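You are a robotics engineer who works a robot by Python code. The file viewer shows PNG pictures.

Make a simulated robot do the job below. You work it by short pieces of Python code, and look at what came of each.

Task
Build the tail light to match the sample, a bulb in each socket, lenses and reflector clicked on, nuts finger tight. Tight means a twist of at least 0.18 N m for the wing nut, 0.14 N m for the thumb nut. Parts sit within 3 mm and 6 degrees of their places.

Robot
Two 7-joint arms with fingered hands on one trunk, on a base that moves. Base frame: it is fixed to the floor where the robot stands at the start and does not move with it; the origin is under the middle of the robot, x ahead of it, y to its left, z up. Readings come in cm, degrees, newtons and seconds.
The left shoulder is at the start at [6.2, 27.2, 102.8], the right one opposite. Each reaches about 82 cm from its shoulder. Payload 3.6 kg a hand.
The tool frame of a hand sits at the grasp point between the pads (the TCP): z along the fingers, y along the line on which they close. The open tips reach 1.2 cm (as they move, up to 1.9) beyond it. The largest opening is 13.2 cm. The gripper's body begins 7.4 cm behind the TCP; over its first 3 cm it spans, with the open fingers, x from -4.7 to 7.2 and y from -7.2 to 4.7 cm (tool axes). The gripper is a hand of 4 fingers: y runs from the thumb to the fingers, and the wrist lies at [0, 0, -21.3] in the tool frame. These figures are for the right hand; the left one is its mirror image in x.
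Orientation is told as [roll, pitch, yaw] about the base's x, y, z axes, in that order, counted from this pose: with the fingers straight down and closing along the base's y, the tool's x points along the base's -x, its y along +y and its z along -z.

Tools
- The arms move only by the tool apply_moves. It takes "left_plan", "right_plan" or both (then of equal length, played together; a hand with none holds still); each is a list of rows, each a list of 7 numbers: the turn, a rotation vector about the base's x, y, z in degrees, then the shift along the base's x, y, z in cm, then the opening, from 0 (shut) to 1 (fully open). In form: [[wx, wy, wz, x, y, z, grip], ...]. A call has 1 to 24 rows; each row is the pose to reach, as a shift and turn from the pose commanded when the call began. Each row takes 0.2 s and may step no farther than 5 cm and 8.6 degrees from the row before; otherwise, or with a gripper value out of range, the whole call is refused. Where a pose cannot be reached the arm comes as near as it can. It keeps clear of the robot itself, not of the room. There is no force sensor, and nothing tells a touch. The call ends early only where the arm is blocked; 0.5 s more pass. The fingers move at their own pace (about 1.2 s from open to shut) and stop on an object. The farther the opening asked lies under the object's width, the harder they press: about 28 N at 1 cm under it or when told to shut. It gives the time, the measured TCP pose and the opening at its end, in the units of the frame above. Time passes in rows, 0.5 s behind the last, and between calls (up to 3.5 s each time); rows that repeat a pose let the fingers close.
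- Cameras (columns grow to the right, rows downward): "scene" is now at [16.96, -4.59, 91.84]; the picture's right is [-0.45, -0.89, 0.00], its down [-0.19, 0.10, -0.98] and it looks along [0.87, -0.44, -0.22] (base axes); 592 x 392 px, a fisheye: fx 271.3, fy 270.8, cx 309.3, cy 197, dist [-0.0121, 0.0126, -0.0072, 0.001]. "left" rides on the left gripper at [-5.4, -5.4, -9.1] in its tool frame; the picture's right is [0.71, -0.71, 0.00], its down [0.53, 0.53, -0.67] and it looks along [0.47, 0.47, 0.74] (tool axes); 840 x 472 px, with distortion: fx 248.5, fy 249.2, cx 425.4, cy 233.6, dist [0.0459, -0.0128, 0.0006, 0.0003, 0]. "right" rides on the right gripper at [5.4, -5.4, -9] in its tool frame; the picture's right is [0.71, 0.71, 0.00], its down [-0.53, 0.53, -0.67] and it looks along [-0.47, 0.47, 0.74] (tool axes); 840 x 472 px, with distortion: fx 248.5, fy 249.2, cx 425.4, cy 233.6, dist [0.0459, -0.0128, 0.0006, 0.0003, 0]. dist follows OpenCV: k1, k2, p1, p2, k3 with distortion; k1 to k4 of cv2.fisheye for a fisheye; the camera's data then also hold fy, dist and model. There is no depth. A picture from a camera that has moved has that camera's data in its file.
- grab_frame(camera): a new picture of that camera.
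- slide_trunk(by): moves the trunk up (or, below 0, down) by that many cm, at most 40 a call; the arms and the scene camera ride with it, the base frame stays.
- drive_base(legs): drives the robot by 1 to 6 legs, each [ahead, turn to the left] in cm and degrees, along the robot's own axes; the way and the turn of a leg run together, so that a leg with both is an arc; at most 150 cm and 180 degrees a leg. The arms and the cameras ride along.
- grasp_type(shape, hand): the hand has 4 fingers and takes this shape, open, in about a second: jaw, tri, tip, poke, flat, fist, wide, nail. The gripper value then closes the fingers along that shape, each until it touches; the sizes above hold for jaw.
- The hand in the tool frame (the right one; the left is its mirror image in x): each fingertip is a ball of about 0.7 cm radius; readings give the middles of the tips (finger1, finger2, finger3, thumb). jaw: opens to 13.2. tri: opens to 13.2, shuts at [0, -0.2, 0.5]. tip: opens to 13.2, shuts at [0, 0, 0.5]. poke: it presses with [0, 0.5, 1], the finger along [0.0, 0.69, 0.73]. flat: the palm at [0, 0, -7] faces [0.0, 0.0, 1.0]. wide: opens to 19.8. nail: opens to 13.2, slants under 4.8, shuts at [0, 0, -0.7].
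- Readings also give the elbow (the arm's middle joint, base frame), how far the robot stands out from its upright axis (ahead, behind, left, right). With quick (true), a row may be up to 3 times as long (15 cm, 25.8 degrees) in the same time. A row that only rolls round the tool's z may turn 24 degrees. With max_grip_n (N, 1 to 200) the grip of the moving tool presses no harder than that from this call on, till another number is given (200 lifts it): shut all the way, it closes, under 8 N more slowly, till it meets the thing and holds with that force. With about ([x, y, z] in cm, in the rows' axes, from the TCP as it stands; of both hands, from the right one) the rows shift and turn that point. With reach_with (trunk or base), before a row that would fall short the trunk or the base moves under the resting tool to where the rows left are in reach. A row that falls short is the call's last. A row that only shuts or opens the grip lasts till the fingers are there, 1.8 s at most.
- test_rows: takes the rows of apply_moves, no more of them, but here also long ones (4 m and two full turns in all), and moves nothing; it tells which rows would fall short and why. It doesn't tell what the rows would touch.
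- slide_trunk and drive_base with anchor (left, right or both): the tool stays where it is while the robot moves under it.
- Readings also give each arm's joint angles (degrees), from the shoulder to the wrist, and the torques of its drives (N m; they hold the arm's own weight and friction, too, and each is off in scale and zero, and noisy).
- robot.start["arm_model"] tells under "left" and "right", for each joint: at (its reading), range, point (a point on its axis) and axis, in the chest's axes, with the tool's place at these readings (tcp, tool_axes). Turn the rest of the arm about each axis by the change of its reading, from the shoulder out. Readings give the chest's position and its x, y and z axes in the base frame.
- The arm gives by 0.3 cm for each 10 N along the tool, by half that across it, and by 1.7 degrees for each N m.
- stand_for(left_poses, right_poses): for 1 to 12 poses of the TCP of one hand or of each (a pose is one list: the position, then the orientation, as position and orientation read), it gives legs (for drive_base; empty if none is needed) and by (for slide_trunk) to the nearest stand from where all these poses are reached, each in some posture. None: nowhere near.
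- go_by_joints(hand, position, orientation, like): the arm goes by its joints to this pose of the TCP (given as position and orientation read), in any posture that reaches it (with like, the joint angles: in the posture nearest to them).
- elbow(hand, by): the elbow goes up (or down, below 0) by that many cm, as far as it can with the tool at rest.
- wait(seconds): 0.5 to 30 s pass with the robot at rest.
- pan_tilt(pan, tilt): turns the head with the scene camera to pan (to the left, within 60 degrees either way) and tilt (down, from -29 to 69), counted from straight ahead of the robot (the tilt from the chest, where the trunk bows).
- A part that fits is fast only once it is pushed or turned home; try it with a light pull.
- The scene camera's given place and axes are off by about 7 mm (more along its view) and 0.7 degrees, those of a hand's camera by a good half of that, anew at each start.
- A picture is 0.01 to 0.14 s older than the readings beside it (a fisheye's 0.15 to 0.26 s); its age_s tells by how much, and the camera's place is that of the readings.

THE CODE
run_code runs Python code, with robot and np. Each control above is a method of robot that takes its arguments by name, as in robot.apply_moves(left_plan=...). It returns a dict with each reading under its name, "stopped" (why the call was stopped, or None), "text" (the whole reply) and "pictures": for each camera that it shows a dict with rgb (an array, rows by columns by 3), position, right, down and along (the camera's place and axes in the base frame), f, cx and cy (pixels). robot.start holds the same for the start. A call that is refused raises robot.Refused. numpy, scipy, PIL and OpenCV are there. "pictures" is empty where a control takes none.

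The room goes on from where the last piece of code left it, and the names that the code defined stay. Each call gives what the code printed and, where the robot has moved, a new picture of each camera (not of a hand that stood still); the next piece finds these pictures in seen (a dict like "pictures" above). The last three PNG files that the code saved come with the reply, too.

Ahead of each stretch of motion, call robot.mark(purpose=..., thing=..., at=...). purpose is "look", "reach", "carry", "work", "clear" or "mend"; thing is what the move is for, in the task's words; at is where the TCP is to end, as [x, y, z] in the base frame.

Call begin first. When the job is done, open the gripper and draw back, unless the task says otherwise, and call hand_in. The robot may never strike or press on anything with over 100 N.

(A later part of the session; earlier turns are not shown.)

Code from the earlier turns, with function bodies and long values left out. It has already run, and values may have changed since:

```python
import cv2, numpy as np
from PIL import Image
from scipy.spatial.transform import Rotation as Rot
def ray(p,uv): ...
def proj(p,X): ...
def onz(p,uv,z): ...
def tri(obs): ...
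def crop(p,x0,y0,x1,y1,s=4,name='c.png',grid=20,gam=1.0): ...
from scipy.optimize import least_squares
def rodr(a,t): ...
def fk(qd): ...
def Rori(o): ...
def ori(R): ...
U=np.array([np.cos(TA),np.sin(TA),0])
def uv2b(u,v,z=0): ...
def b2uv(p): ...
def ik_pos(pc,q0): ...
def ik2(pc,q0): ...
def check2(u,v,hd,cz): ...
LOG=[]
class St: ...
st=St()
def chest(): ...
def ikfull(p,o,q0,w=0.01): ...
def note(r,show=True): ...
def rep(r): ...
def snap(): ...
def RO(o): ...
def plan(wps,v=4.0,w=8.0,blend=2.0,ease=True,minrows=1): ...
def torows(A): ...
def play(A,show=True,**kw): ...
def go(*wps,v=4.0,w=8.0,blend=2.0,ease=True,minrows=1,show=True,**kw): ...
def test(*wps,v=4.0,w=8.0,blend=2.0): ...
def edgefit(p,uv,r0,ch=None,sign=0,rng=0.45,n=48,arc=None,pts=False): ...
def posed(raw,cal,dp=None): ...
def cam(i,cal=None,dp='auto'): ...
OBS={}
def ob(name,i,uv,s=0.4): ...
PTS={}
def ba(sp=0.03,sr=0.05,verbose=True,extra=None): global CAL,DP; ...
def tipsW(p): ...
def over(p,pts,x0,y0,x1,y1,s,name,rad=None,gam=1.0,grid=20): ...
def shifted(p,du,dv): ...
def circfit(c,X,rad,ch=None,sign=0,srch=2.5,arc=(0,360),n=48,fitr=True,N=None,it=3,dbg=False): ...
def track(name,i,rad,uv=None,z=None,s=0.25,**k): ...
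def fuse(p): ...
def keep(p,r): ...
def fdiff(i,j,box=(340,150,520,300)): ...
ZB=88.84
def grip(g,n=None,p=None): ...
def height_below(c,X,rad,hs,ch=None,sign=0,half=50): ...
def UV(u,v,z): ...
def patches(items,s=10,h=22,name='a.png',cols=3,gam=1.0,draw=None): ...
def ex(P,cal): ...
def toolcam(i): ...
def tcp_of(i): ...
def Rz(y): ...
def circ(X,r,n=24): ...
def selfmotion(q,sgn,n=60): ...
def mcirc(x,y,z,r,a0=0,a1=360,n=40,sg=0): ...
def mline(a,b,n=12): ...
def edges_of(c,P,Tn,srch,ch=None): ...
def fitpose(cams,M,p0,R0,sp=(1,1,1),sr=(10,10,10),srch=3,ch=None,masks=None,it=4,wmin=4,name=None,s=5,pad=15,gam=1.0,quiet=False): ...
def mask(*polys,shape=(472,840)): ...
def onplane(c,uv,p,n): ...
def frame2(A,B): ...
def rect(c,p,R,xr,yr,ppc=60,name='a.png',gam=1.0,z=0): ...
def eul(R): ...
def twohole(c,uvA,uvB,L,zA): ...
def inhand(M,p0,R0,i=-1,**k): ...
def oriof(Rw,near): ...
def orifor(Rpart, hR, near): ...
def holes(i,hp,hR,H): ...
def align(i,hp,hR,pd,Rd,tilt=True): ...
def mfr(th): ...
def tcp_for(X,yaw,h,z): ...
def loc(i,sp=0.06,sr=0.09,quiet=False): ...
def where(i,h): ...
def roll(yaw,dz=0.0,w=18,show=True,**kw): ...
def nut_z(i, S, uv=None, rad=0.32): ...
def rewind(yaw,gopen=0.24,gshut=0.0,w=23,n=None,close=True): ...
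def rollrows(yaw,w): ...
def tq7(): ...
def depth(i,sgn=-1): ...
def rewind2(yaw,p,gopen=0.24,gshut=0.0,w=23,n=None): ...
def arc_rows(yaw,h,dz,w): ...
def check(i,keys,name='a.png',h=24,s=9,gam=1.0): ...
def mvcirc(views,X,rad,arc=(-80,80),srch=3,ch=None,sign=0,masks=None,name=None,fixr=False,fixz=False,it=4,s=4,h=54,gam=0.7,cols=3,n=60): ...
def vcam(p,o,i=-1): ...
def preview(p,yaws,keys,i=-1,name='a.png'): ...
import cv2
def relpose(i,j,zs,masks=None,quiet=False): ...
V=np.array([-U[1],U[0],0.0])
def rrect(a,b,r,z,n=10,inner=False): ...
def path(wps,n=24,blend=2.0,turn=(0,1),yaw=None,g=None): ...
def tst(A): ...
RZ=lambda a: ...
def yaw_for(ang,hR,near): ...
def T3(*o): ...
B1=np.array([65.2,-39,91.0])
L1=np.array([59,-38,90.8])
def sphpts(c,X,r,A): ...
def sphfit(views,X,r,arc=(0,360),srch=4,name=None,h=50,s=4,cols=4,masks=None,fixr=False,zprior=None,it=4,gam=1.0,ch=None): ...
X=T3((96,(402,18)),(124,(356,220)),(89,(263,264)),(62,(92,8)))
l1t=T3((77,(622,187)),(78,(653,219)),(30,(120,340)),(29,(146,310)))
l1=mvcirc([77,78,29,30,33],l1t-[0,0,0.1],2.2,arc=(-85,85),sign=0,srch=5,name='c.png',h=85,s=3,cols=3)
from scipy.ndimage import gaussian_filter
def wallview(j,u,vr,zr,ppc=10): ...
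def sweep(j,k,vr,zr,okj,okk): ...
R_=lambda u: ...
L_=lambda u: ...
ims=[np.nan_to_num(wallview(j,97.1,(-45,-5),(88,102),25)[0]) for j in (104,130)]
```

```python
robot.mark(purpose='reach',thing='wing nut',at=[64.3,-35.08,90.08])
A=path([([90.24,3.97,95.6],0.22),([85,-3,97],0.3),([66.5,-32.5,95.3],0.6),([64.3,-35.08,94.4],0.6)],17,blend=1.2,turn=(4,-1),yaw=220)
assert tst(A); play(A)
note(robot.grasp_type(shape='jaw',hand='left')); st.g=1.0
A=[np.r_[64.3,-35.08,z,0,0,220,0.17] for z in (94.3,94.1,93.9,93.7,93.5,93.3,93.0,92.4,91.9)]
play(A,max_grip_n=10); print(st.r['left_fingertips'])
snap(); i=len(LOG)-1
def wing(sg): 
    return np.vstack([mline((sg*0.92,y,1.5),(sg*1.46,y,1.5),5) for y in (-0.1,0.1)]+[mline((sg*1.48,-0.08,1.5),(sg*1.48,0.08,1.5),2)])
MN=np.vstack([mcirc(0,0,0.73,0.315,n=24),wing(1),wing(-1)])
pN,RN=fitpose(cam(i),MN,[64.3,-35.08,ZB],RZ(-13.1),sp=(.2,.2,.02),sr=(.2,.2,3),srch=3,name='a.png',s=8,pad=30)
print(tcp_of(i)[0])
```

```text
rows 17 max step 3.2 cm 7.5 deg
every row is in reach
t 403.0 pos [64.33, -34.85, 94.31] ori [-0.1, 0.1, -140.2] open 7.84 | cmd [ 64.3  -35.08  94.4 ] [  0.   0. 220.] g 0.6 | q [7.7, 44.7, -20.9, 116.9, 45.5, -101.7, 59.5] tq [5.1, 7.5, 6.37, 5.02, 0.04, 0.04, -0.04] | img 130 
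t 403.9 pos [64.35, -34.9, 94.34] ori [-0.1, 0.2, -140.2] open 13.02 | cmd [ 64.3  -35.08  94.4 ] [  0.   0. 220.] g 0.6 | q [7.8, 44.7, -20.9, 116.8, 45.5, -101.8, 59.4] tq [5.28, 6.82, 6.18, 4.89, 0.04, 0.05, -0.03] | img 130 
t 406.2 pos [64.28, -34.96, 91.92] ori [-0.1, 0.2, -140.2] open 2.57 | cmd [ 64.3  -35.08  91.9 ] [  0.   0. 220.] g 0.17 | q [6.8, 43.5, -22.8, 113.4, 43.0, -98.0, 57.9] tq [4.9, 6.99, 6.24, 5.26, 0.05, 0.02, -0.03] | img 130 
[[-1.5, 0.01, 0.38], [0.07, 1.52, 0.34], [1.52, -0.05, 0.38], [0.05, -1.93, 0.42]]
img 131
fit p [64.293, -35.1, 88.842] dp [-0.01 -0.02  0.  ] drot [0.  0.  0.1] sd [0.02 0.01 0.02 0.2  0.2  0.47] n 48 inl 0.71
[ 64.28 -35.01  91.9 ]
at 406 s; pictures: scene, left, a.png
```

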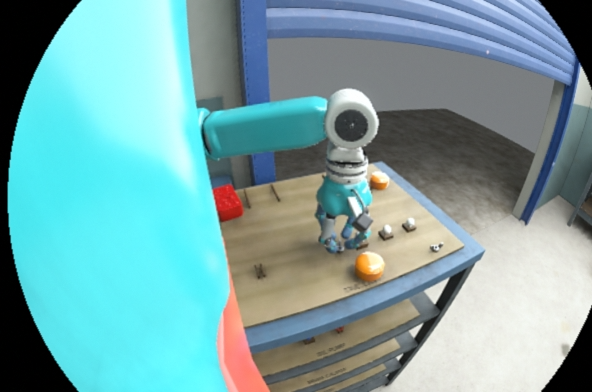

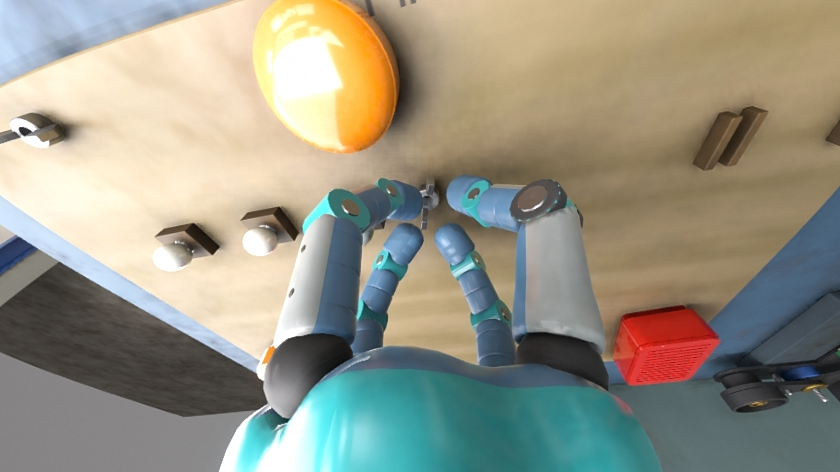

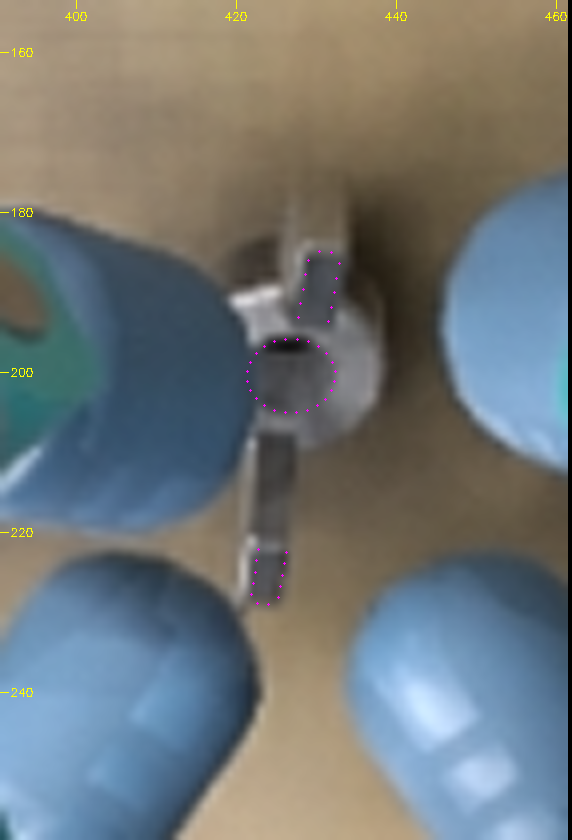

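```python
xy=st.p[:2]+[0.01,-0.08]
play([np.r_[xy,z,0,0,219.5,0.2] for z in (91.7,91.3,90.8,90.35,90.08)]); print(st.r['left_fingertips'])
grip(0.0,10)
snap(); i=len(LOG)-1; T_,Rt=tcp_of(i)
hp,hR=inhand(MN,Rt.T@(np.array([64.29,-35.1,ZB])-T_),Rt.T@RZ(-6),i,name='a.png',s=8,pad=25,sp=(.2,.2,.05),sr=(1,1,6),srch=3)
```

```text
t 407.5 pos [64.31, -35.02, 90.11] ori [-0.1, 0.2, -140.2] open 2.5 | cmd [ 64.31 -35.16  90.08] [  0.    0.  219.5] g 0.2 | q [6.4, 42.6, -24.0, 110.6, 41.4, -95.4, 56.7] tq [4.87, 7.32, 5.98, 4.36, 0.02, 0.31, -0.07] | img 131 
[[-2.03, 0.0, 0.49], [0.02, 1.94, 0.49], [1.86, 0.09, 0.48], [0.05, -2.01, 0.67]]
t 408.2 pos [64.34, -35.03, 90.15] ori [-0.1, 0.2, -140.2] open 0.9 | cmd [ 64.31 -35.16  90.08] [  0.    0.  219.5] g 0.0 | q [6.4, 42.7, -24.0, 110.7, 41.5, -95.4, 56.7] tq [4.77, 7.33, 5.57, 4.61, 0.05, 0.03, -0.01] | img 131 
[[-1.33, -0.02, 0.62], [-0.02, 1.34, 0.64], [1.28, 0.05, 0.56], [0.0, -1.23, 0.59]]
img 132
fit p [-0.069, 0.067, 1.271] dp [-0.05  0.06 -0.03] drot [0.  0.7 3.4] sd [0.03 0.03 0.05 0.61 0.63 0.41] n 43 inl 0.88
at 408 s; pictures: scene, left, a.png
```

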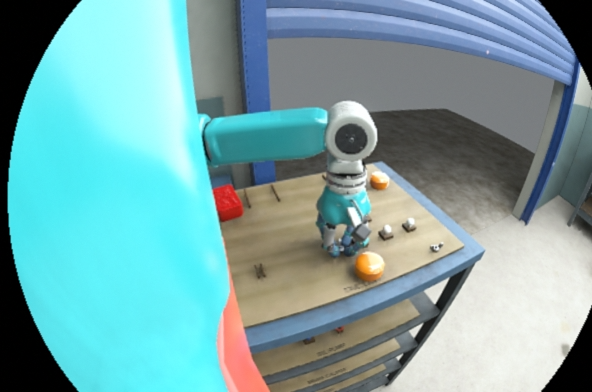

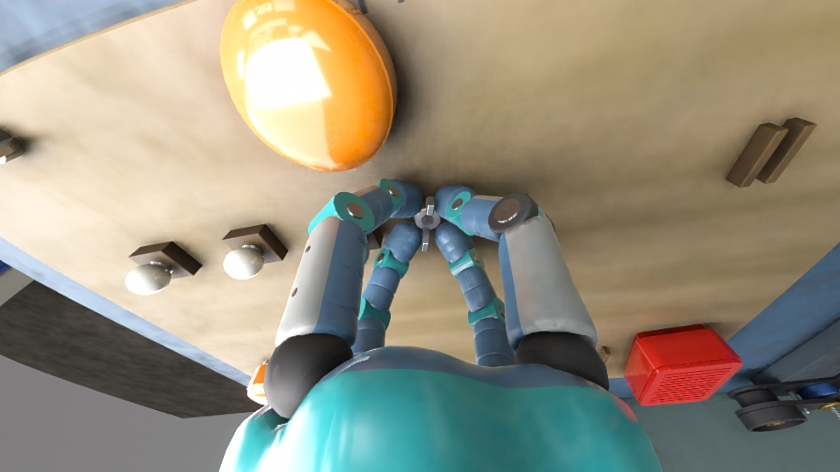

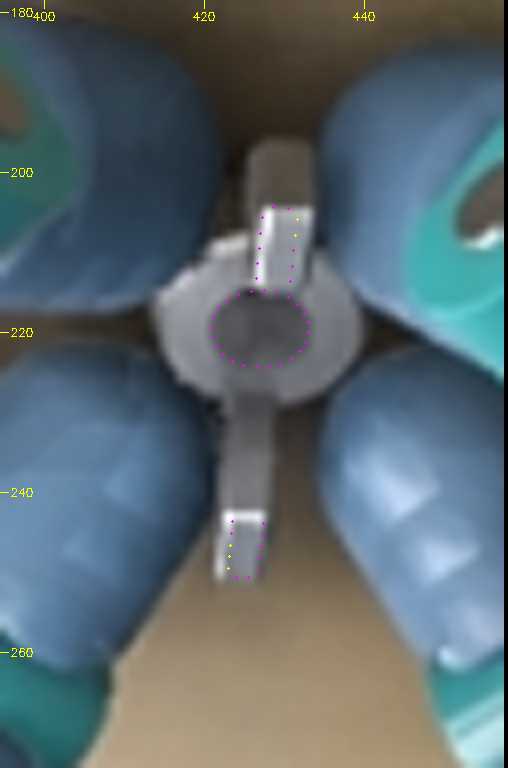

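```python
robot.mark(purpose='carry',thing='wing nut',at=[88.07,19.76,94])
play([np.r_[st.p+[0,0,z],st.o,0] for z in (0,0.3,1.0,2.0,3.0,3.6)]); print(st.r['left_fingertips'])
snap(); i=len(LOG)-1
def wing(sg,t=0.13): 
    return np.vstack([mline((sg*0.92,y,1.5),(sg*1.46,y,1.5),5) for y in (-t,t)]+[mline((sg*1.48,-0.08,1.5),(sg*1.48,0.08,1.5),2),mline((sg*0.9,-0.08,1.5),(sg*0.9,0.08,1.5),2)])
MN=np.vstack([mcirc(0,0,0.73,0.315,n=24),wing(1),wing(-1)])
hp,hR=inhand(MN,hp,hR,i,name='a.png',s=8,pad=25,sp=(.2,.2,.05),sr=(3,3,6),srch=3); print(hR[:,2].round(3))
```

```text
t 409.9 pos [64.33, -35.09, 93.61] ori [-0.1, 0.2, -140.2] open 0.76 | cmd [ 64.31 -35.16  93.68] [  0.    0.  219.5] g 0.0 | q [7.6, 44.2, -21.4, 115.7, 44.7, -100.8, 58.9] tq [4.83, 7.61, 6.51, 5.21, 0.14, 0.05, -0.05] | img 132 
[[-0.89, -0.03, 0.48], [0.0, 0.91, 0.43], [0.75, 0.0, 0.38], [0.0, -0.66, 0.26]]
img 133
fit p [0.112, -0.03, 1.264] dp [ 0.18 -0.1  -0.01] drot [ 0.9  6.3 -1.3] sd [0.04 0.04 0.05 0.93 1.07 0.5 ] n 39 inl 0.59
[-0.12  0.02 -0.99]
at 410 s; pictures: scene, left, a.png
```

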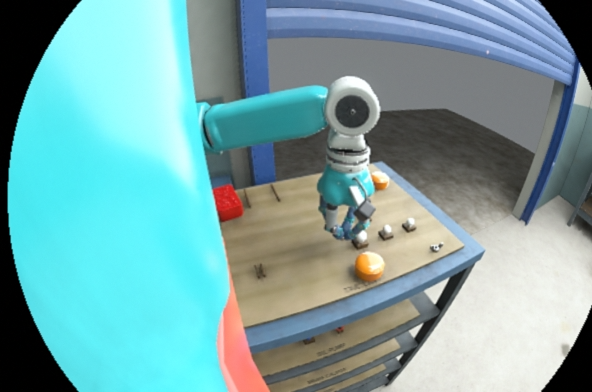

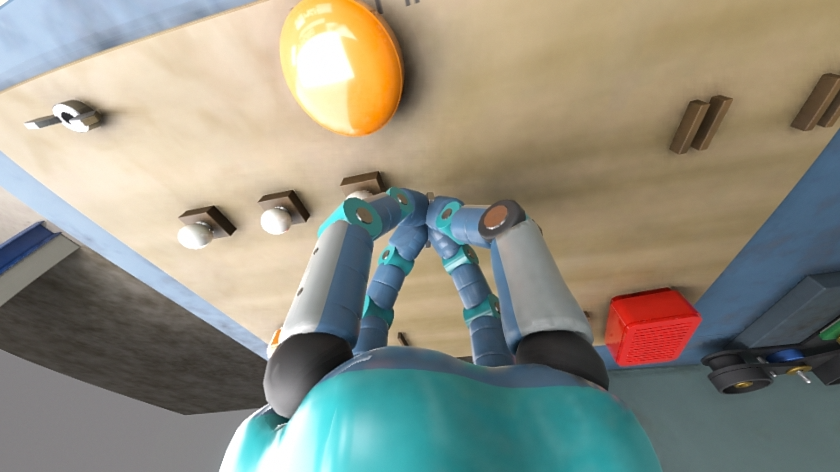

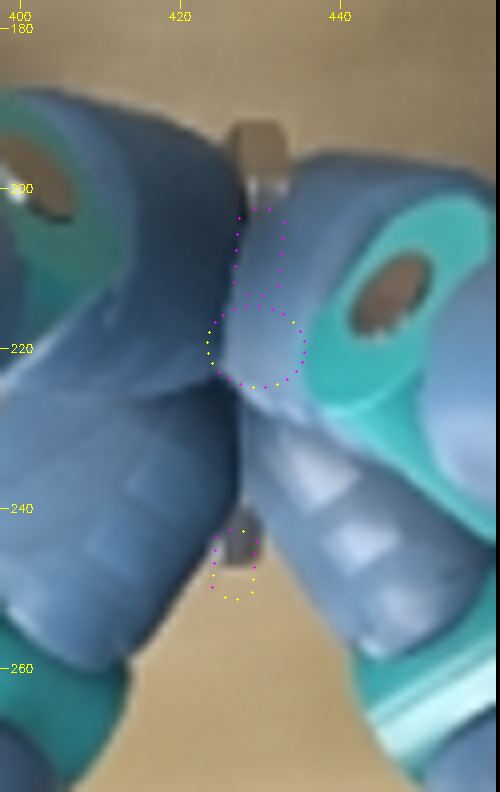

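```python
snap()
patches([(132,(428,200)),(133,(428,200)),(134,(428,200)),(132,(426,243)),(133,(426,243)),(134,(426,243))],h=14,s=15,cols=3,gam=0.8)
crop(robot.grab_frame(camera='scene')['pictures']['scene'],322,215,362,250,20,'b.png',grid=5)
```

```text
img 134
at 410 s; pictures: a.png, b.png
```

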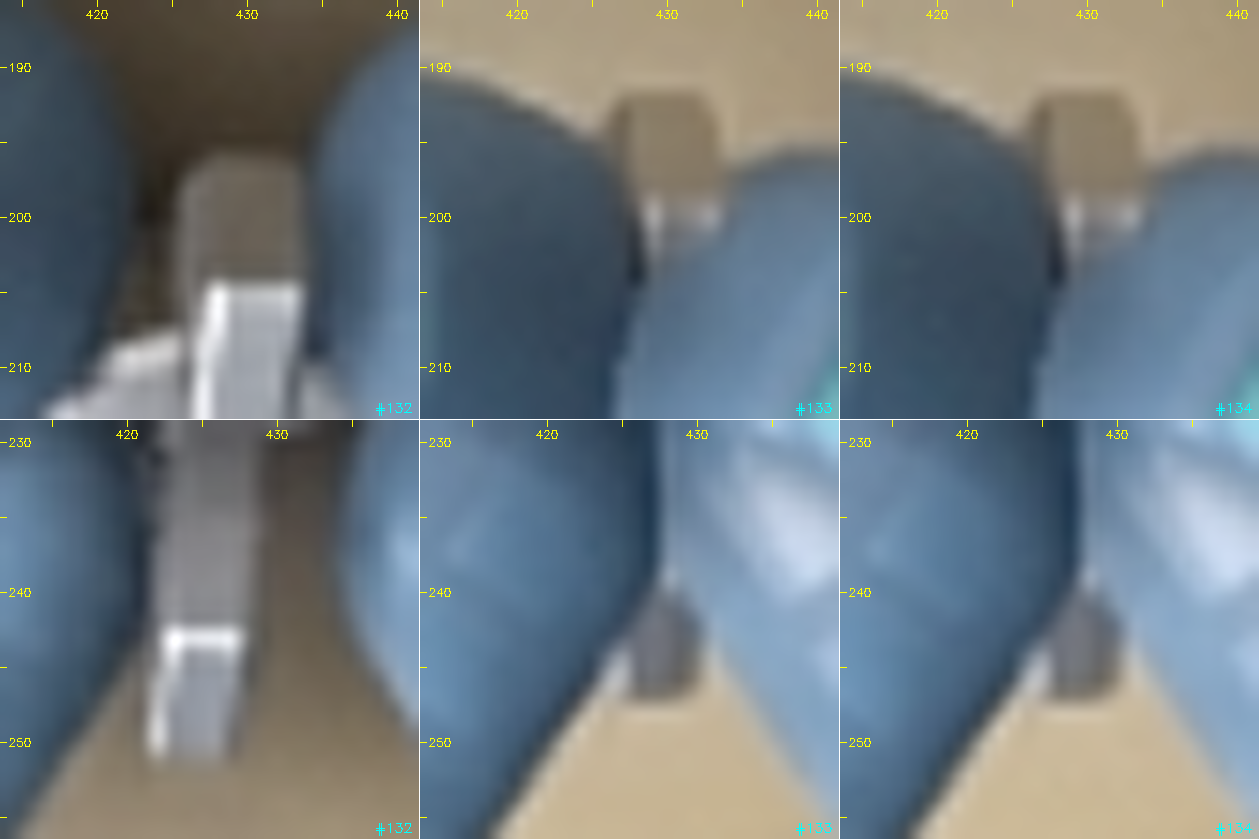

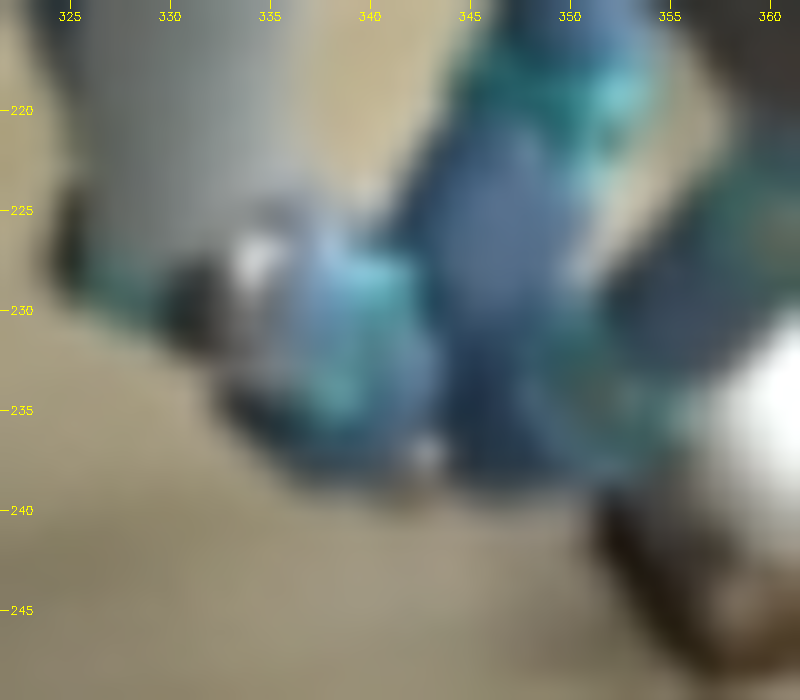

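```python
tc=toolcam(132); T_,Rt=tcp_of(132)
F=np.array([[-1.52,0,0.70],[-1.48,0,1.5],[1.48,0,1.5]])
def solve(uvs,F,p0,R0,sp,sr):
    def f(x):
        R=Rot.from_rotvec(np.radians(x[3:])).as_matrix()@R0
        return np.r_[((proj(tc,F@R.T+p0+x[:3])-uvs)/0.3).ravel(),x[:3]/np.array(sp),x[3:]/np.array(sr)]
    r=least_squares(f,np.zeros(6)); x=r.x; print(r.fun[:6].round(1),'sd',np.sqrt(np.diag(np.linalg.inv(r.jac.T@r.jac))).round(2)); return p0+x[:3],Rot.from_rotvec(np.radians(x[3:])).as_matrix()@R0
p0=np.array([-0.04,0.05,1.29]); R0=Rt.T@RZ(-10)
pa,Ra=solve(np.array([(430.3,195.7),(430.6,204.3),(423.8,251.3)]),F,p0,R0,(.2,.2,.02),(.3,.3,5)); print(pa,Ra[:,2],proj(tc,F@Ra.T+pa),proj(tc,pa+Ra@[0,0,0.73]))
off=np.array([(430.3,195.7),(430.6,204.3),(423.8,251.3)])-proj(tc,F@Ra.T+pa)
pb,Rb=solve(np.array([(430.0,191.5),(430.8,198.4),(427.0,247.4)])-off,F,pa+[0,0,0.35],Ra,(.3,.3,.3),(10,10,10)); print(pb,Rb[:,2],np.degrees(np.arccos(-Rb[2,2])),pb+Rb@[0,0,1.0])
```

```text
[ 0.1 -2.6 -0.1  3.3  0.1 -1. ] sd [0.02 0.02 0.02 0.28 0.29 0.36]
[-0.04  0.11  1.29] [-0.   -0.01 -1.  ] [[430.32 194.91]
 [430.56 205.28]
 [423.83 251.01]] [[426.79 220.26]]
[ 0.  -0.3  0.   0.2 -0.   0.1] sd [0.08 0.08 0.11 1.26 1.32 0.45]
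[0.1  0.18 1.73] [-0.03 -0.07 -1.  ] 4.487637414130286 [0.07 0.11 0.73]
at 410 s; pictures: none, as the robot has not moved
```

```python
robot.mark(purpose='mend',thing='wing nut',at=[68,-29,90.5])
play([np.r_[65.0,-34.2,93.7,0,0,222,0],np.r_[66.3,-32,93.3,0,0,228,0],np.r_[67.5,-30,92.4,0,0,234,0],np.r_[68,-29.1,91.5,0,0,238,0],np.r_[68,-29,91.0,0,0,239,0],np.r_[68,-29,90.7,0,0,239,0],np.r_[68,-29,90.52,0,0,239,0]])
snap()
grip(0.31); snap(); i=len(LOG)-1; T_,Rt=tcp_of(i)
pN,RN=fitpose(cam(i),MN,np.r_[(T_+Rt@pb)[:2],ZB],RZ(12),sp=(.2,.2,.02),sr=(.2,.2,4),srch=4,name='a.png',s=8,pad=30)
angN=np.degrees(np.arctan2(RN[1,0],RN[0,0])); print(angN,T_)
```

```text
t 411.6 pos [68.07, -28.88, 90.47] ori [0.1, 0.3, -121.2] open 0.75 | cmd [ 68.   -29.    90.52] [  0.   0. 239.] g 0.0 | q [-6.3, 45.6, -13.0, 116.6, 42.1, -94.6, 68.1] tq [3.52, 7.52, 5.87, 5.01, 0.0, 0.07, -0.06] | img 134 
img 135
t 412.6 pos [68.13, -28.94, 90.51] ori [0.1, 0.3, -121.2] open 4.01 | cmd [ 68.   -29.    90.52] [  0.   0. 239.] g 0.31 | q [-6.4, 45.6, -13.0, 116.6, 42.1, -94.5, 68.0] tq [2.85, 8.48, 5.96, 5.03, 0.04, 0.05, -0.03] | img 135 
[[-2.73, -0.04, 0.53], [-0.02, 2.72, 0.48], [2.75, 0.04, 0.53], [0.01, -2.77, 0.56]]
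img 136
fit p [68.116, -28.995, 88.846] dp [-0.16 -0.02  0.01] drot [ 0.  -0.1 -2.2] sd [0.02 0.01 0.02 0.2  0.19 0.37] n 52 inl 0.79
9.8304733267142 [ 68.06 -28.97  90.54]
at 413 s; pictures: scene, left, a.png
```

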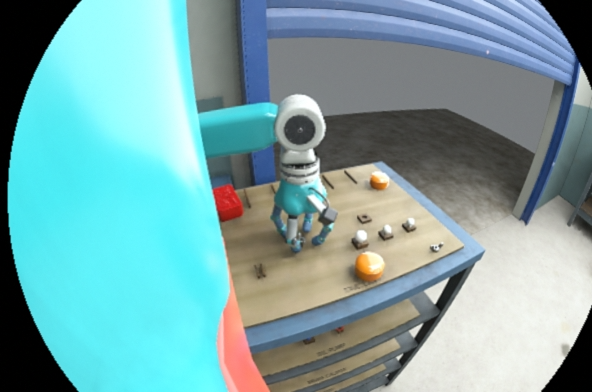

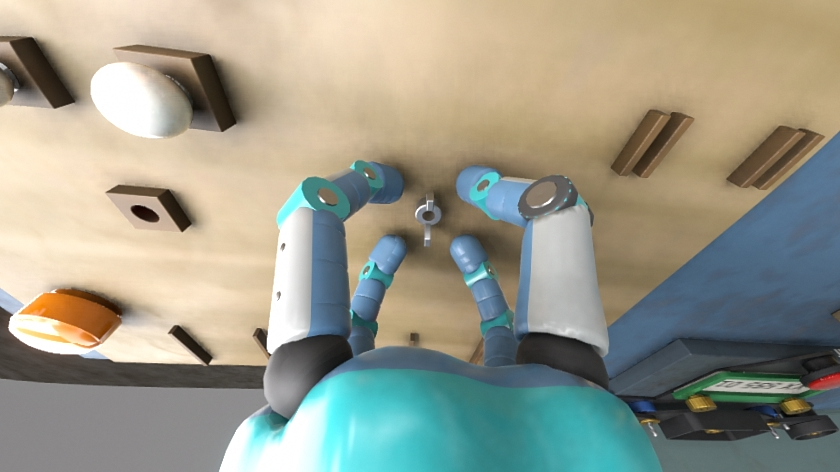

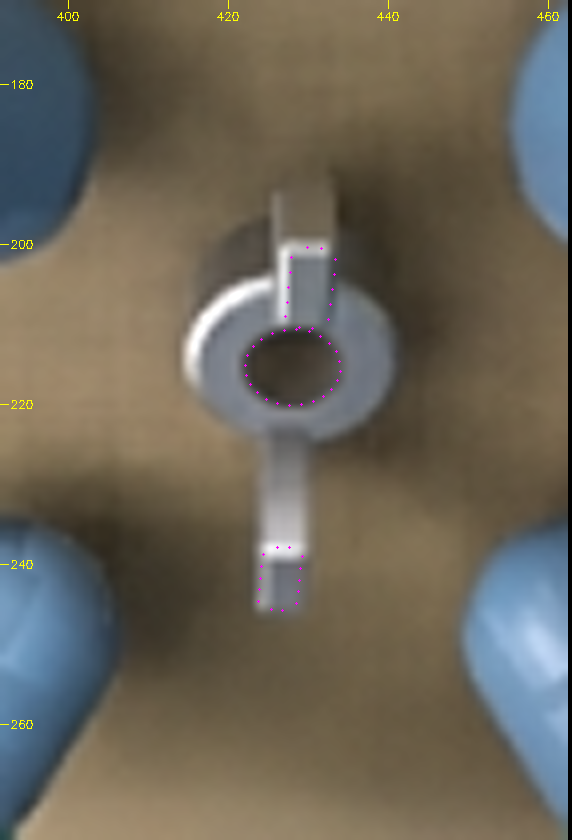

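```python
robot.mark(purpose='reach',thing='wing nut',at=[68.12,-29.0,90.42])
A=[np.r_[st.p+np.array([0.05,-0.03,-0.11])*f,0,0,239+(190-239)*f,0.31] for f in (0.2,0.55,0.85,1.0)]
play(A); snap(); i=len(LOG)-1; T_,Rt=tcp_of(i)
hp,hR=inhand(MN,Rt.T@(pN-T_),Rt.T@RN,i,sp=(.2,.2,.02),sr=(.3,.3,2),srch=3); print(hR[:,0])
if abs(hp[1])<0.16:
    play([np.r_[st.p,st.o,0.18]]*3,max_grip_n=8); print(st.r['left_fingertips'])
    snap(); i=len(LOG)-1
    hp,hR=inhand(MN,hp,hR,i,name='a.png',s=8,pad=25,sp=(.2,.2,.05),sr=(2,2,4),srch=3); print(hR[:,0],hR[:,2])
```

```text
t 413.9 pos [68.19, -28.87, 90.43] ori [0.2, 0.2, -170.2] open 4.02 | cmd [ 68.05 -29.03  90.41] [  0.   0. 190.] g 0.31 | q [-2.7, 56.3, -23.0, 116.8, 48.3, -85.5, 27.4] tq [2.93, 9.6, 6.9, 4.74, 0.13, -0.07, 0.02] | img 136 
img 137
fit p [0.004, 0.008, 1.572] dp [ 0.02 -0.02 -0.01] drot [ 0.1  0.1 -1.3] sd [0.01 0.01 0.02 0.28 0.28 0.37] n 52 inl 0.96
[ 1.   -0.02 -0.  ]
t 415.4 pos [68.18, -28.86, 90.47] ori [0.3, 0.2, -170.0] open 2.32 | cmd [ 68.05 -29.03  90.41] [  0.   0. 190.] g 0.18 | q [-2.7, 56.2, -22.9, 116.8, 48.3, -85.6, 27.6] tq [3.42, 9.48, 6.43, 4.61, 0.08, -0.02, -0.02] | img 137 
[[-2.07, -0.02, 0.57], [-0.03, 1.64, 0.49], [2.0, 0.0, 0.61], [-0.08, -1.8, 0.47]]
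img 138
fit p [-0.035, -0.038, 1.56] dp [-0.04 -0.05 -0.01] drot [0.8 0.4 0.4] sd [0.03 0.03 0.04 0.76 0.65 0.52] n 52 inl 1.00
[ 1.   -0.02 -0.01] [-0.01  0.02 -1.  ]
at 415 s; pictures: scene, left, a.png
```

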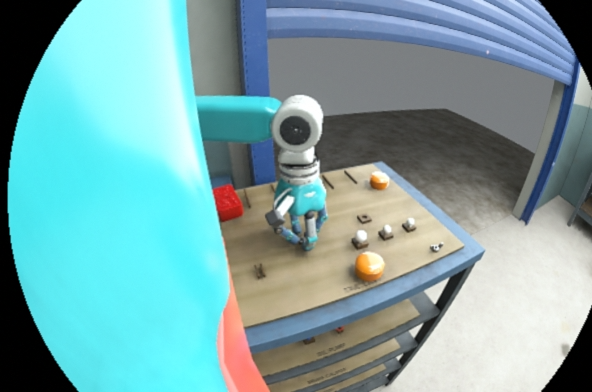

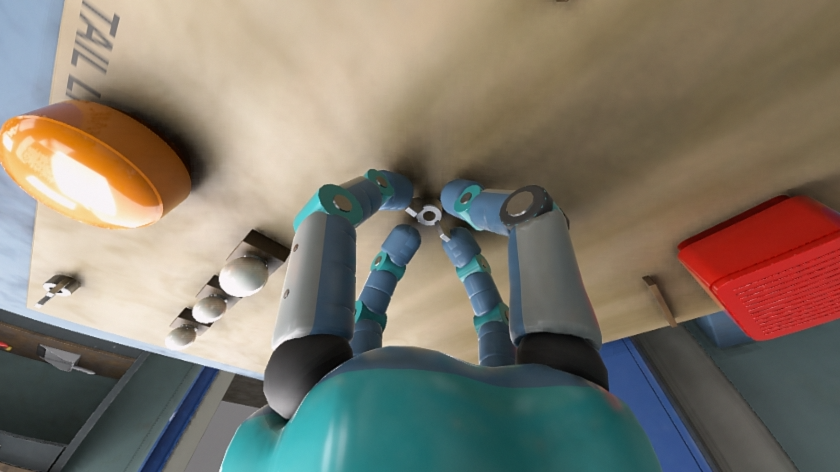

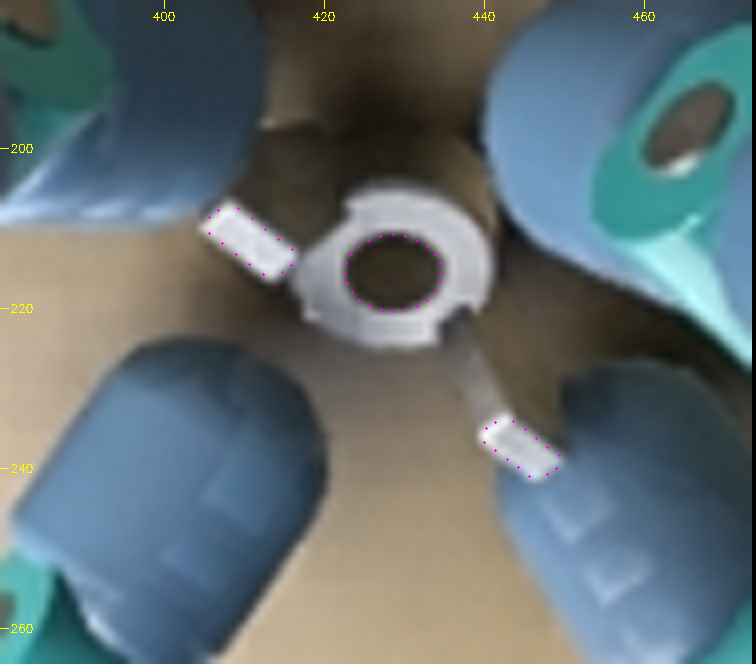

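```python
robot.mark(purpose='carry',thing='wing nut',at=[88.07,19.76,94.2])
play([np.r_[st.p+[0,0,z],st.o,0.18] for z in (0.4,1.2,2.0)]); print(st.r['left_fingertips'])
snap(); i=len(LOG)-1
hp2,hR2=inhand(MN,hp,hR,i,name='b.png',s=6,pad=25,sp=(.2,.2,.05),sr=(4,4,4),srch=3); print(hR2[:,0],hR2[:,2])
if np.linalg.norm(hp2-hp)<0.15 and abs(hR2[2,2])>0.997:
    hp,hR=hp2,hR2
    P=tcp_for(PTS['LL'],355,hp,95.5)+[-0.03,0.02,0]
    A=path([([69,-27.5,95],0.18),([75,-12,97],0.18),([83,10,97.5],0.18),([87.3,18.6,97],0.18),(P+[0,0,0.8],0.18),(P,0.18)],23,blend=1.2,turn=(0,-3),yaw=355)
    assert tst(A); play(A); print(st.r['left_fingertips'])
    snap(); i=len(LOG)-1
    hp,hR=inhand(MN,hp,hR,i,name='b.png',s=6,pad=25,sp=(.2,.2,.05),sr=(4,4,4),srch=3); print(hR[:,0],hR[:,2])
    check(i,keys=(('LL',0.21),('pinL',0.15),('SL',0.21),('SR',0.21),('LR',0.21)),gam=0.8)
```

```text
t 416.5 pos [68.0, -29.03, 92.53] ori [0.2, 0.3, -170.0] open 2.34 | cmd [ 68.05 -29.03  92.41] [  0.   0. 190.] g 0.18 | q [-2.6, 57.9, -21.2, 119.8, 50.5, -87.8, 28.9] tq [3.89, 9.27, 6.63, 4.22, 0.06, 0.01, -0.05] | img 138 
[[-2.04, -0.04, 0.59], [0.04, 1.76, 0.45], [2.0, 0.0, 0.61], [-0.08, -1.8, 0.47]]
img 139
fit p [-0.026, -0.057, 1.571] dp [ 0.01 -0.02  0.01] drot [-0.5  0.9  0.1] sd [0.03 0.03 0.04 0.8  0.78 0.55] n 52 inl 0.96
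[ 1.   -0.01 -0.02] [-0.02  0.01 -1.  ]
rows 23 max step 2.6 cm 8.2 deg
every row is in reach
t 421.6 pos [88.08, 19.97, 95.59] ori [0.2, 0.2, -4.9] open 2.46 | cmd [88.02 19.84 95.5 ] [  0.   0. 355.] g 0.18 | q [-51.4, 34.7, 59.5, 79.9, 61.4, -86.4, 91.1] tq [-7.75, 9.58, 7.5, 3.87, -0.07, 0.13, 0.02] | img 139 
[[-1.91, 0.01, 0.49], [0.04, 1.76, 0.45], [1.94, 0.04, 0.53], [-0.08, -1.8, 0.47]]
img 140
fit p [-0.037, 0.017, 1.553] dp [-0.01  0.07 -0.02] drot [-3.3 -1.4  1. ] sd [0.03 0.03 0.04 0.84 0.93 0.65] n 51 inl 0.76
[1. 0. 0.] [ 0.   -0.05 -1.  ]
{'LL': [429.7, 196.8], 'pinL': [408.0, 216.3], 'SL': [521.2, 198.7]}
at 422 s; pictures: scene, left, b.png, a.png
```

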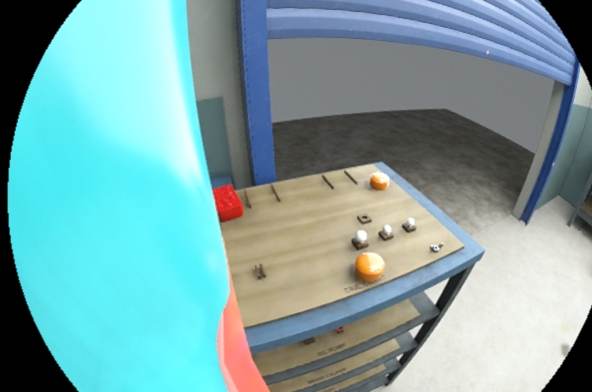

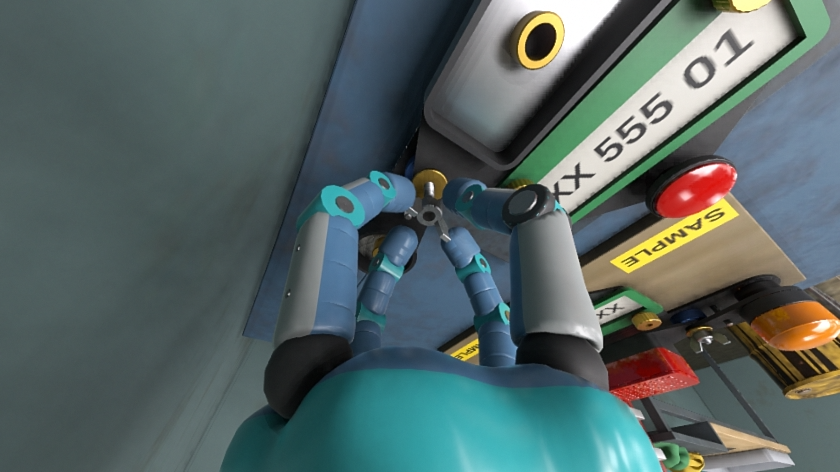

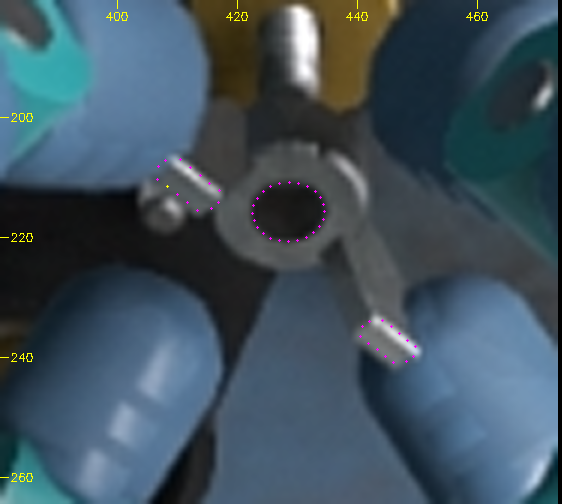

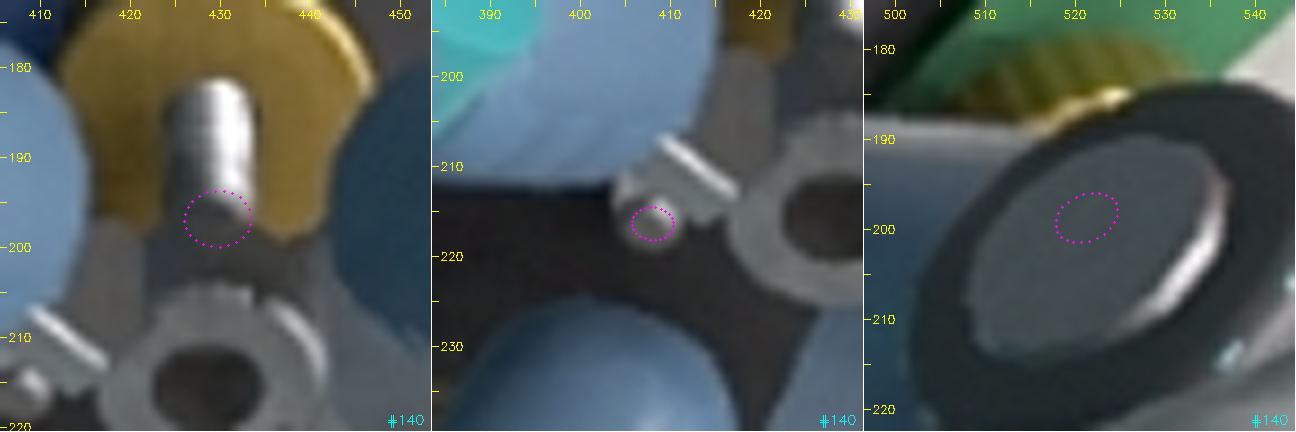

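```python
for j,uv in ((129,(314.6,197.5)),):
    pass
c=mvcirc([127,128],[89.16,11.86,92.62],0.57,arc=(-180,180),sign=1,srch=5,ch=[1,0,0],fixz=True)
PTS['soC']=c[:3].copy(); OBS['soC']={}
for j in (127,128): ob('soC',j,proj(cam(j),PTS['soC'])[0],0.4)
i=140
track('soC',i,0.57,sign=1,srch=4,ch=[1,0,0],s=0.5); ob('pinL',i,(407.7,216.6),0.4); ob('LL',i,(429.0,196.8),0.5); loc(i)
hp,hR=inhand(MN,hp2,hR2,i,sp=(.1,.1,.03),sr=(1.5,1.5,4),srch=2)
B=where(i,hp); d=PTS['LL']-B; print(B,d,hR[:,2])
ob('LL',114,(437.3,91.5),0.3); ob('pinL',114,(431.5,153.5),0.4); loc(114); cL=mvcirc([114],[87.25,25.72,92.77],0.47,arc=(-180,180),sign=1,srch=4,ch=[1,0,0],fixz=True)
ob('LR',108,(424.5,91.0),0.3); ob('pinR',108,(426.4,153.6),0.4); loc(108); cR=mvcirc([108,127,128],[91.1,-2.0,92.77],0.47,arc=(-180,180),sign=1,srch=4,ch=[1,0,0])
fdiff(139,140,box=(390,185,470,255))
```

```text
circle [89.175, 11.871, 92.62, 0.583] med 0.10
soC 140 [539.88  42.13] [89.18 11.86 92.62] r 0.582 e 0.06
loc 140 [-0.02  0.01 -0.04  0.   -0.   -0.02] res [0.4 0.1 0.2] tcp [87.99 19.93 95.61]
fit p [-0.025, -0.012, 1.563] dp [ 0.    0.04 -0.01] drot [-0.8 -1.  -0.9] sd [0.02 0.02 0.03 0.78 0.73 0.6 ] n 51 inl 0.82
[88.01 19.92 94.05] [ 0.06 -0.16 -0.81] [-0.01 -0.   -1.  ]
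loc 114 [-0.02 -0.07  0.05 -0.   -0.01 -0.  ] res [0.2 0.6] tcp [87.2  25.69 92.97]
circle [87.264, 25.845, 92.77, 0.491] med 0.02
loc 108 [-0.08 -0.09  0.    0.02 -0.03  0.02] res [0.1 0.3] tcp [91.14 -1.98 92.95]
circle [91.244, -1.9, 92.891, 0.465] med 0.11
at 422 s; pictures: d.png
```

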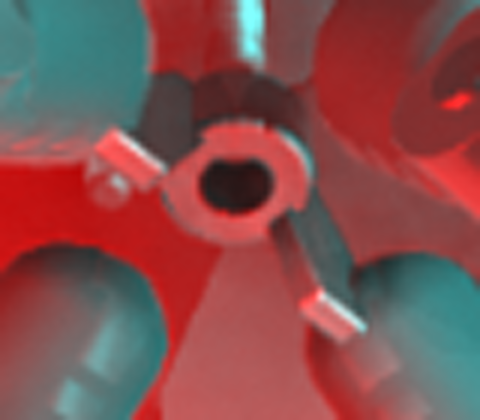

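```python
GW=0.18
go((st.p+[d[0],d[1],d[2]+0.12],355,GW),v=0.3)
snap(); i=len(LOG)-1
track('soC',i,0.57,sign=1,srch=4,ch=[1,0,0],s=0.4); loc(i)
hp,hR=inhand(MN,hp,hR,i,sp=(.1,.1,.03),sr=(1.5,1.5,4),srch=2)
B=where(i,hp); d=PTS['LL']-B; print(B,d,hR[:,2])
check(i,keys=(('LL',0.21),('pinL',0.15),('soC',0.58)),gam=0.7)
```

```text
t 423.0 pos [88.01, 19.64, 94.82] ori [0.2, 0.2, -4.8] open 2.36 | cmd [88.08 19.69 94.81] [  0.   0. 355.] g 0.18 | q [-50.7, 34.5, 58.9, 79.2, 60.8, -85.7, 90.9] tq [-7.69, 10.67, 7.92, 3.73, 0.05, 0.0, 0.0] | img 140 
img 141
soC 141 [543.5   48.54] [89.22 11.76 92.62] r 0.581 e 0.06
loc 141 [-0.04  0.1   0.   -0.04 -0.02  0.02] res [0.1] tcp [88.   19.78 94.84]
fit p [-0.035, -0.021, 1.559] dp [-0.01 -0.01 -0.  ] drot [-0.3 -0.9 -0.3] sd [0.02 0.02 0.03 0.75 0.72 0.58] n 52 inl 0.83
[88.03 19.77 93.28] [ 0.03 -0.   -0.04] [ 0.01 -0.01 -1.  ]
{'LL': [428.0, 206.7], 'pinL': [405.8, 225.5], 'soC': [543.5, 48.6]}
at 423 s; pictures: scene, left, a.png
```

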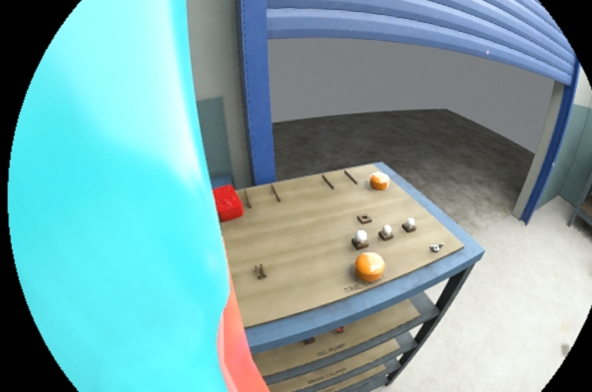

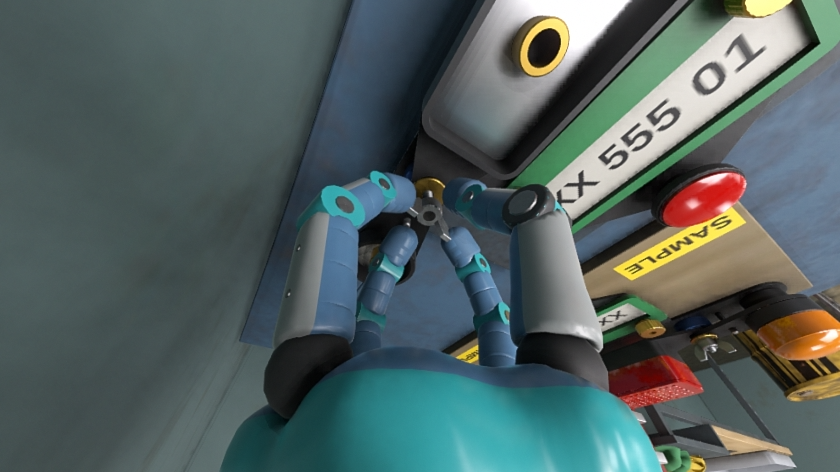

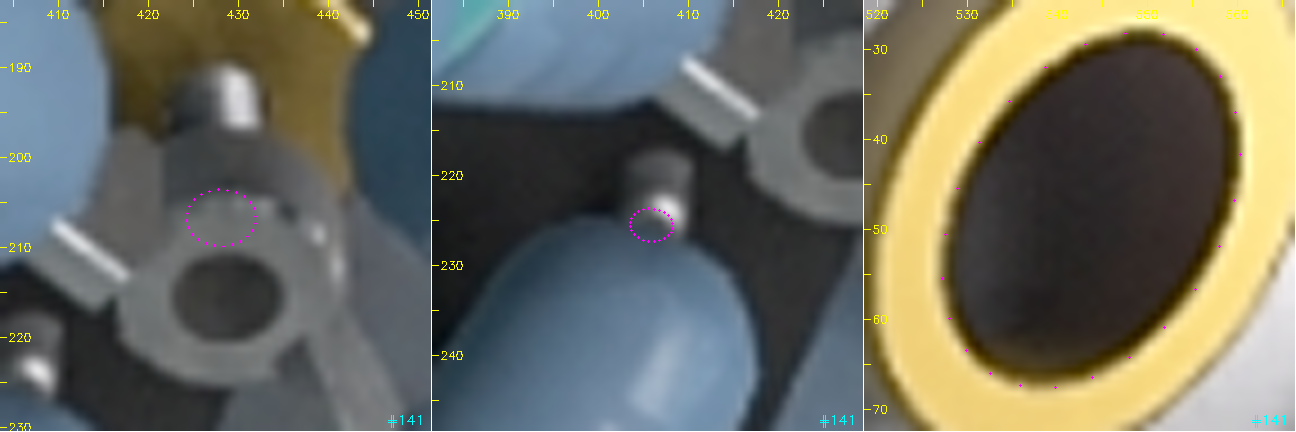

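```python
robot.mark(purpose='work',thing='wing nut',at=[88.07,19.76,93.5])
def look_nut():
    global hp,hR
    snap(); i=len(LOG)-1
    track('soC',i,0.57,sign=1,srch=4,ch=[1,0,0],s=0.4); loc(i)
    hp,hR=inhand(MN,hp,hR,i,sp=(.1,.1,.1),sr=(3,3,4),srch=2)
    print('nut bottom',where(i,hp),hR[:,2]); return i
go((st.p+[0.025,0,-0.36],355,GW),v=0.12); i=look_nut()
if tcp_of(i)[0][2]-st.p[2]<0.13 and hp[2]>1.49:
    go((st.p+[0,0,-0.27],355,GW),v=0.12); i=look_nut()
patches([(j,(428,212)) for j in range(141,i+1)],h=32,s=7,gam=0.7)
```

```text
t 424.4 pos [88.12, 19.78, 94.47] ori [0.2, 0.2, -4.9] open 2.34 | cmd [88.1  19.69 94.45] [  0.   0. 355.] g 0.18 | q [-50.3, 34.5, 58.6, 78.5, 60.5, -85.2, 90.6] tq [-7.03, 9.74, 7.42, 3.91, -0.02, 0.11, 0.0] | img 141 
img 142
soC 142 [548.29  50.68] [89.19 11.8  92.62] r 0.582 e 0.05
loc 142 [-0.02  0.06 -0.   -0.03 -0.01  0.01] res [0.1] tcp [88.07 19.8  94.48]
fit p [-0.062, -0.039, 1.531] dp [-0.03 -0.02 -0.03] drot [-0.4  0.5  0.4] sd [0.04 0.04 0.06 0.83 0.89 0.65] n 52 inl 0.85
nut bottom [88.12 19.77 92.95] [ 0.   -0.01 -1.  ]
t 425.6 pos [88.21, 19.86, 94.3] ori [0.3, 0.2, -4.8] open 2.4 | cmd [88.1  19.69 94.18] [  0.   0. 355.] g 0.18 | q [-50.1, 34.5, 58.4, 78.3, 60.3, -85.0, 90.5] tq [-6.93, 9.83, 7.42, 3.39, 0.04, 0.13, -0.06] | img 142 
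img 143
soC 143 [549.67  52.11] [89.26 11.86 92.62] r 0.579 e 0.06
loc 143 [-0.07  0.01  0.02 -0.   -0.03  0.01] res [0.1] tcp [88.06 19.78 94.28]
fit p [-0.077, -0.043, 1.508] dp [-0.02 -0.   -0.02] drot [ 0.1 -0.7 -0.1] sd [0.04 0.04 0.06 0.83 0.89 0.66] n 52 inl 0.77
nut bottom [88.13 19.74 92.77] [ 0.01 -0.01 -1.  ]
at 426 s; pictures: scene, left, a.png
```

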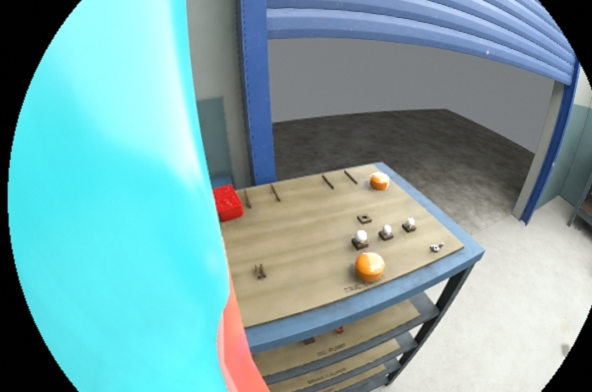

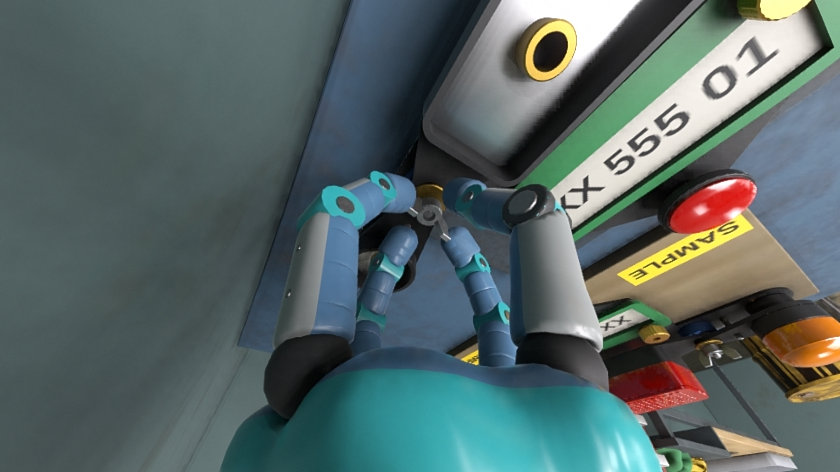

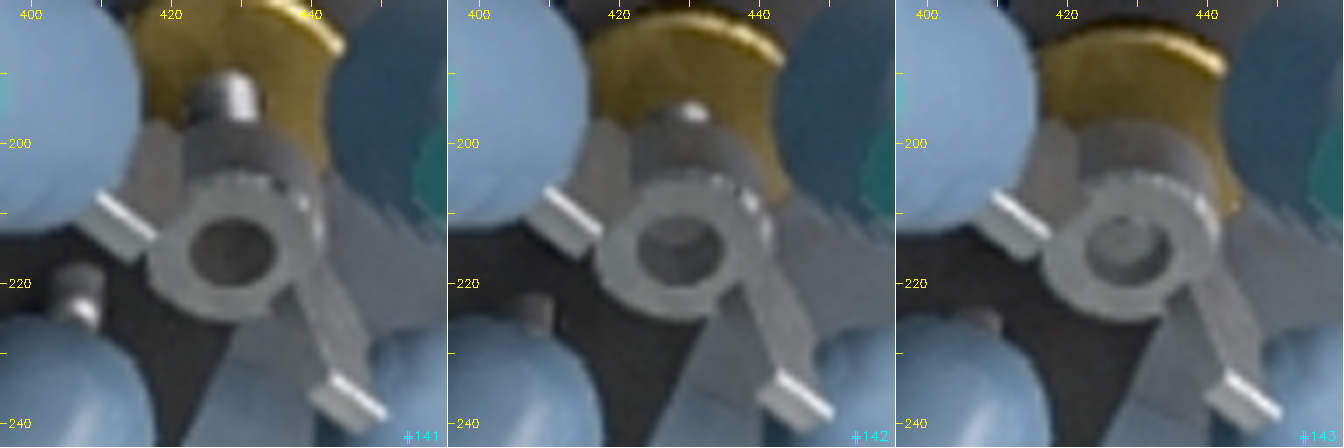

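```python
go((st.p+[-0.02,0.01,-0.27],355,GW),v=0.12); i=look_nut()
patches([(j,(428,212)) for j in range(142,i+1)],h=32,s=7,gam=0.7)
```

```text
t 427.1 pos [88.09, 19.71, 94.06] ori [0.3, 0.1, -4.8] open 2.4 | cmd [88.08 19.7  93.91] [  0.   0. 355.] g 0.18 | q [-49.8, 34.3, 58.2, 78.0, 60.1, -84.7, 90.5] tq [-6.1, 9.1, 6.1, 4.03, 0.4, 0.09, 0.01] | img 143 
img 144
soC 144 [553.06  51.51] [89.22 11.78 92.62] r 0.579 e 0.05
loc 144 [-0.04  0.08  0.   -0.03 -0.02  0.01] res [0.1] tcp [88.02 19.8  93.98]
fit p [-0.101, 0.009, 1.437] dp [-0.02  0.05 -0.07] drot [-1.9 -0.   1.5] sd [0.04 0.04 0.06 0.87 0.8  0.63] n 52 inl 0.75
nut bottom [88.12 19.82 92.55] [ 0.01 -0.05 -1.  ]
at 427 s; pictures: scene, a.png
```

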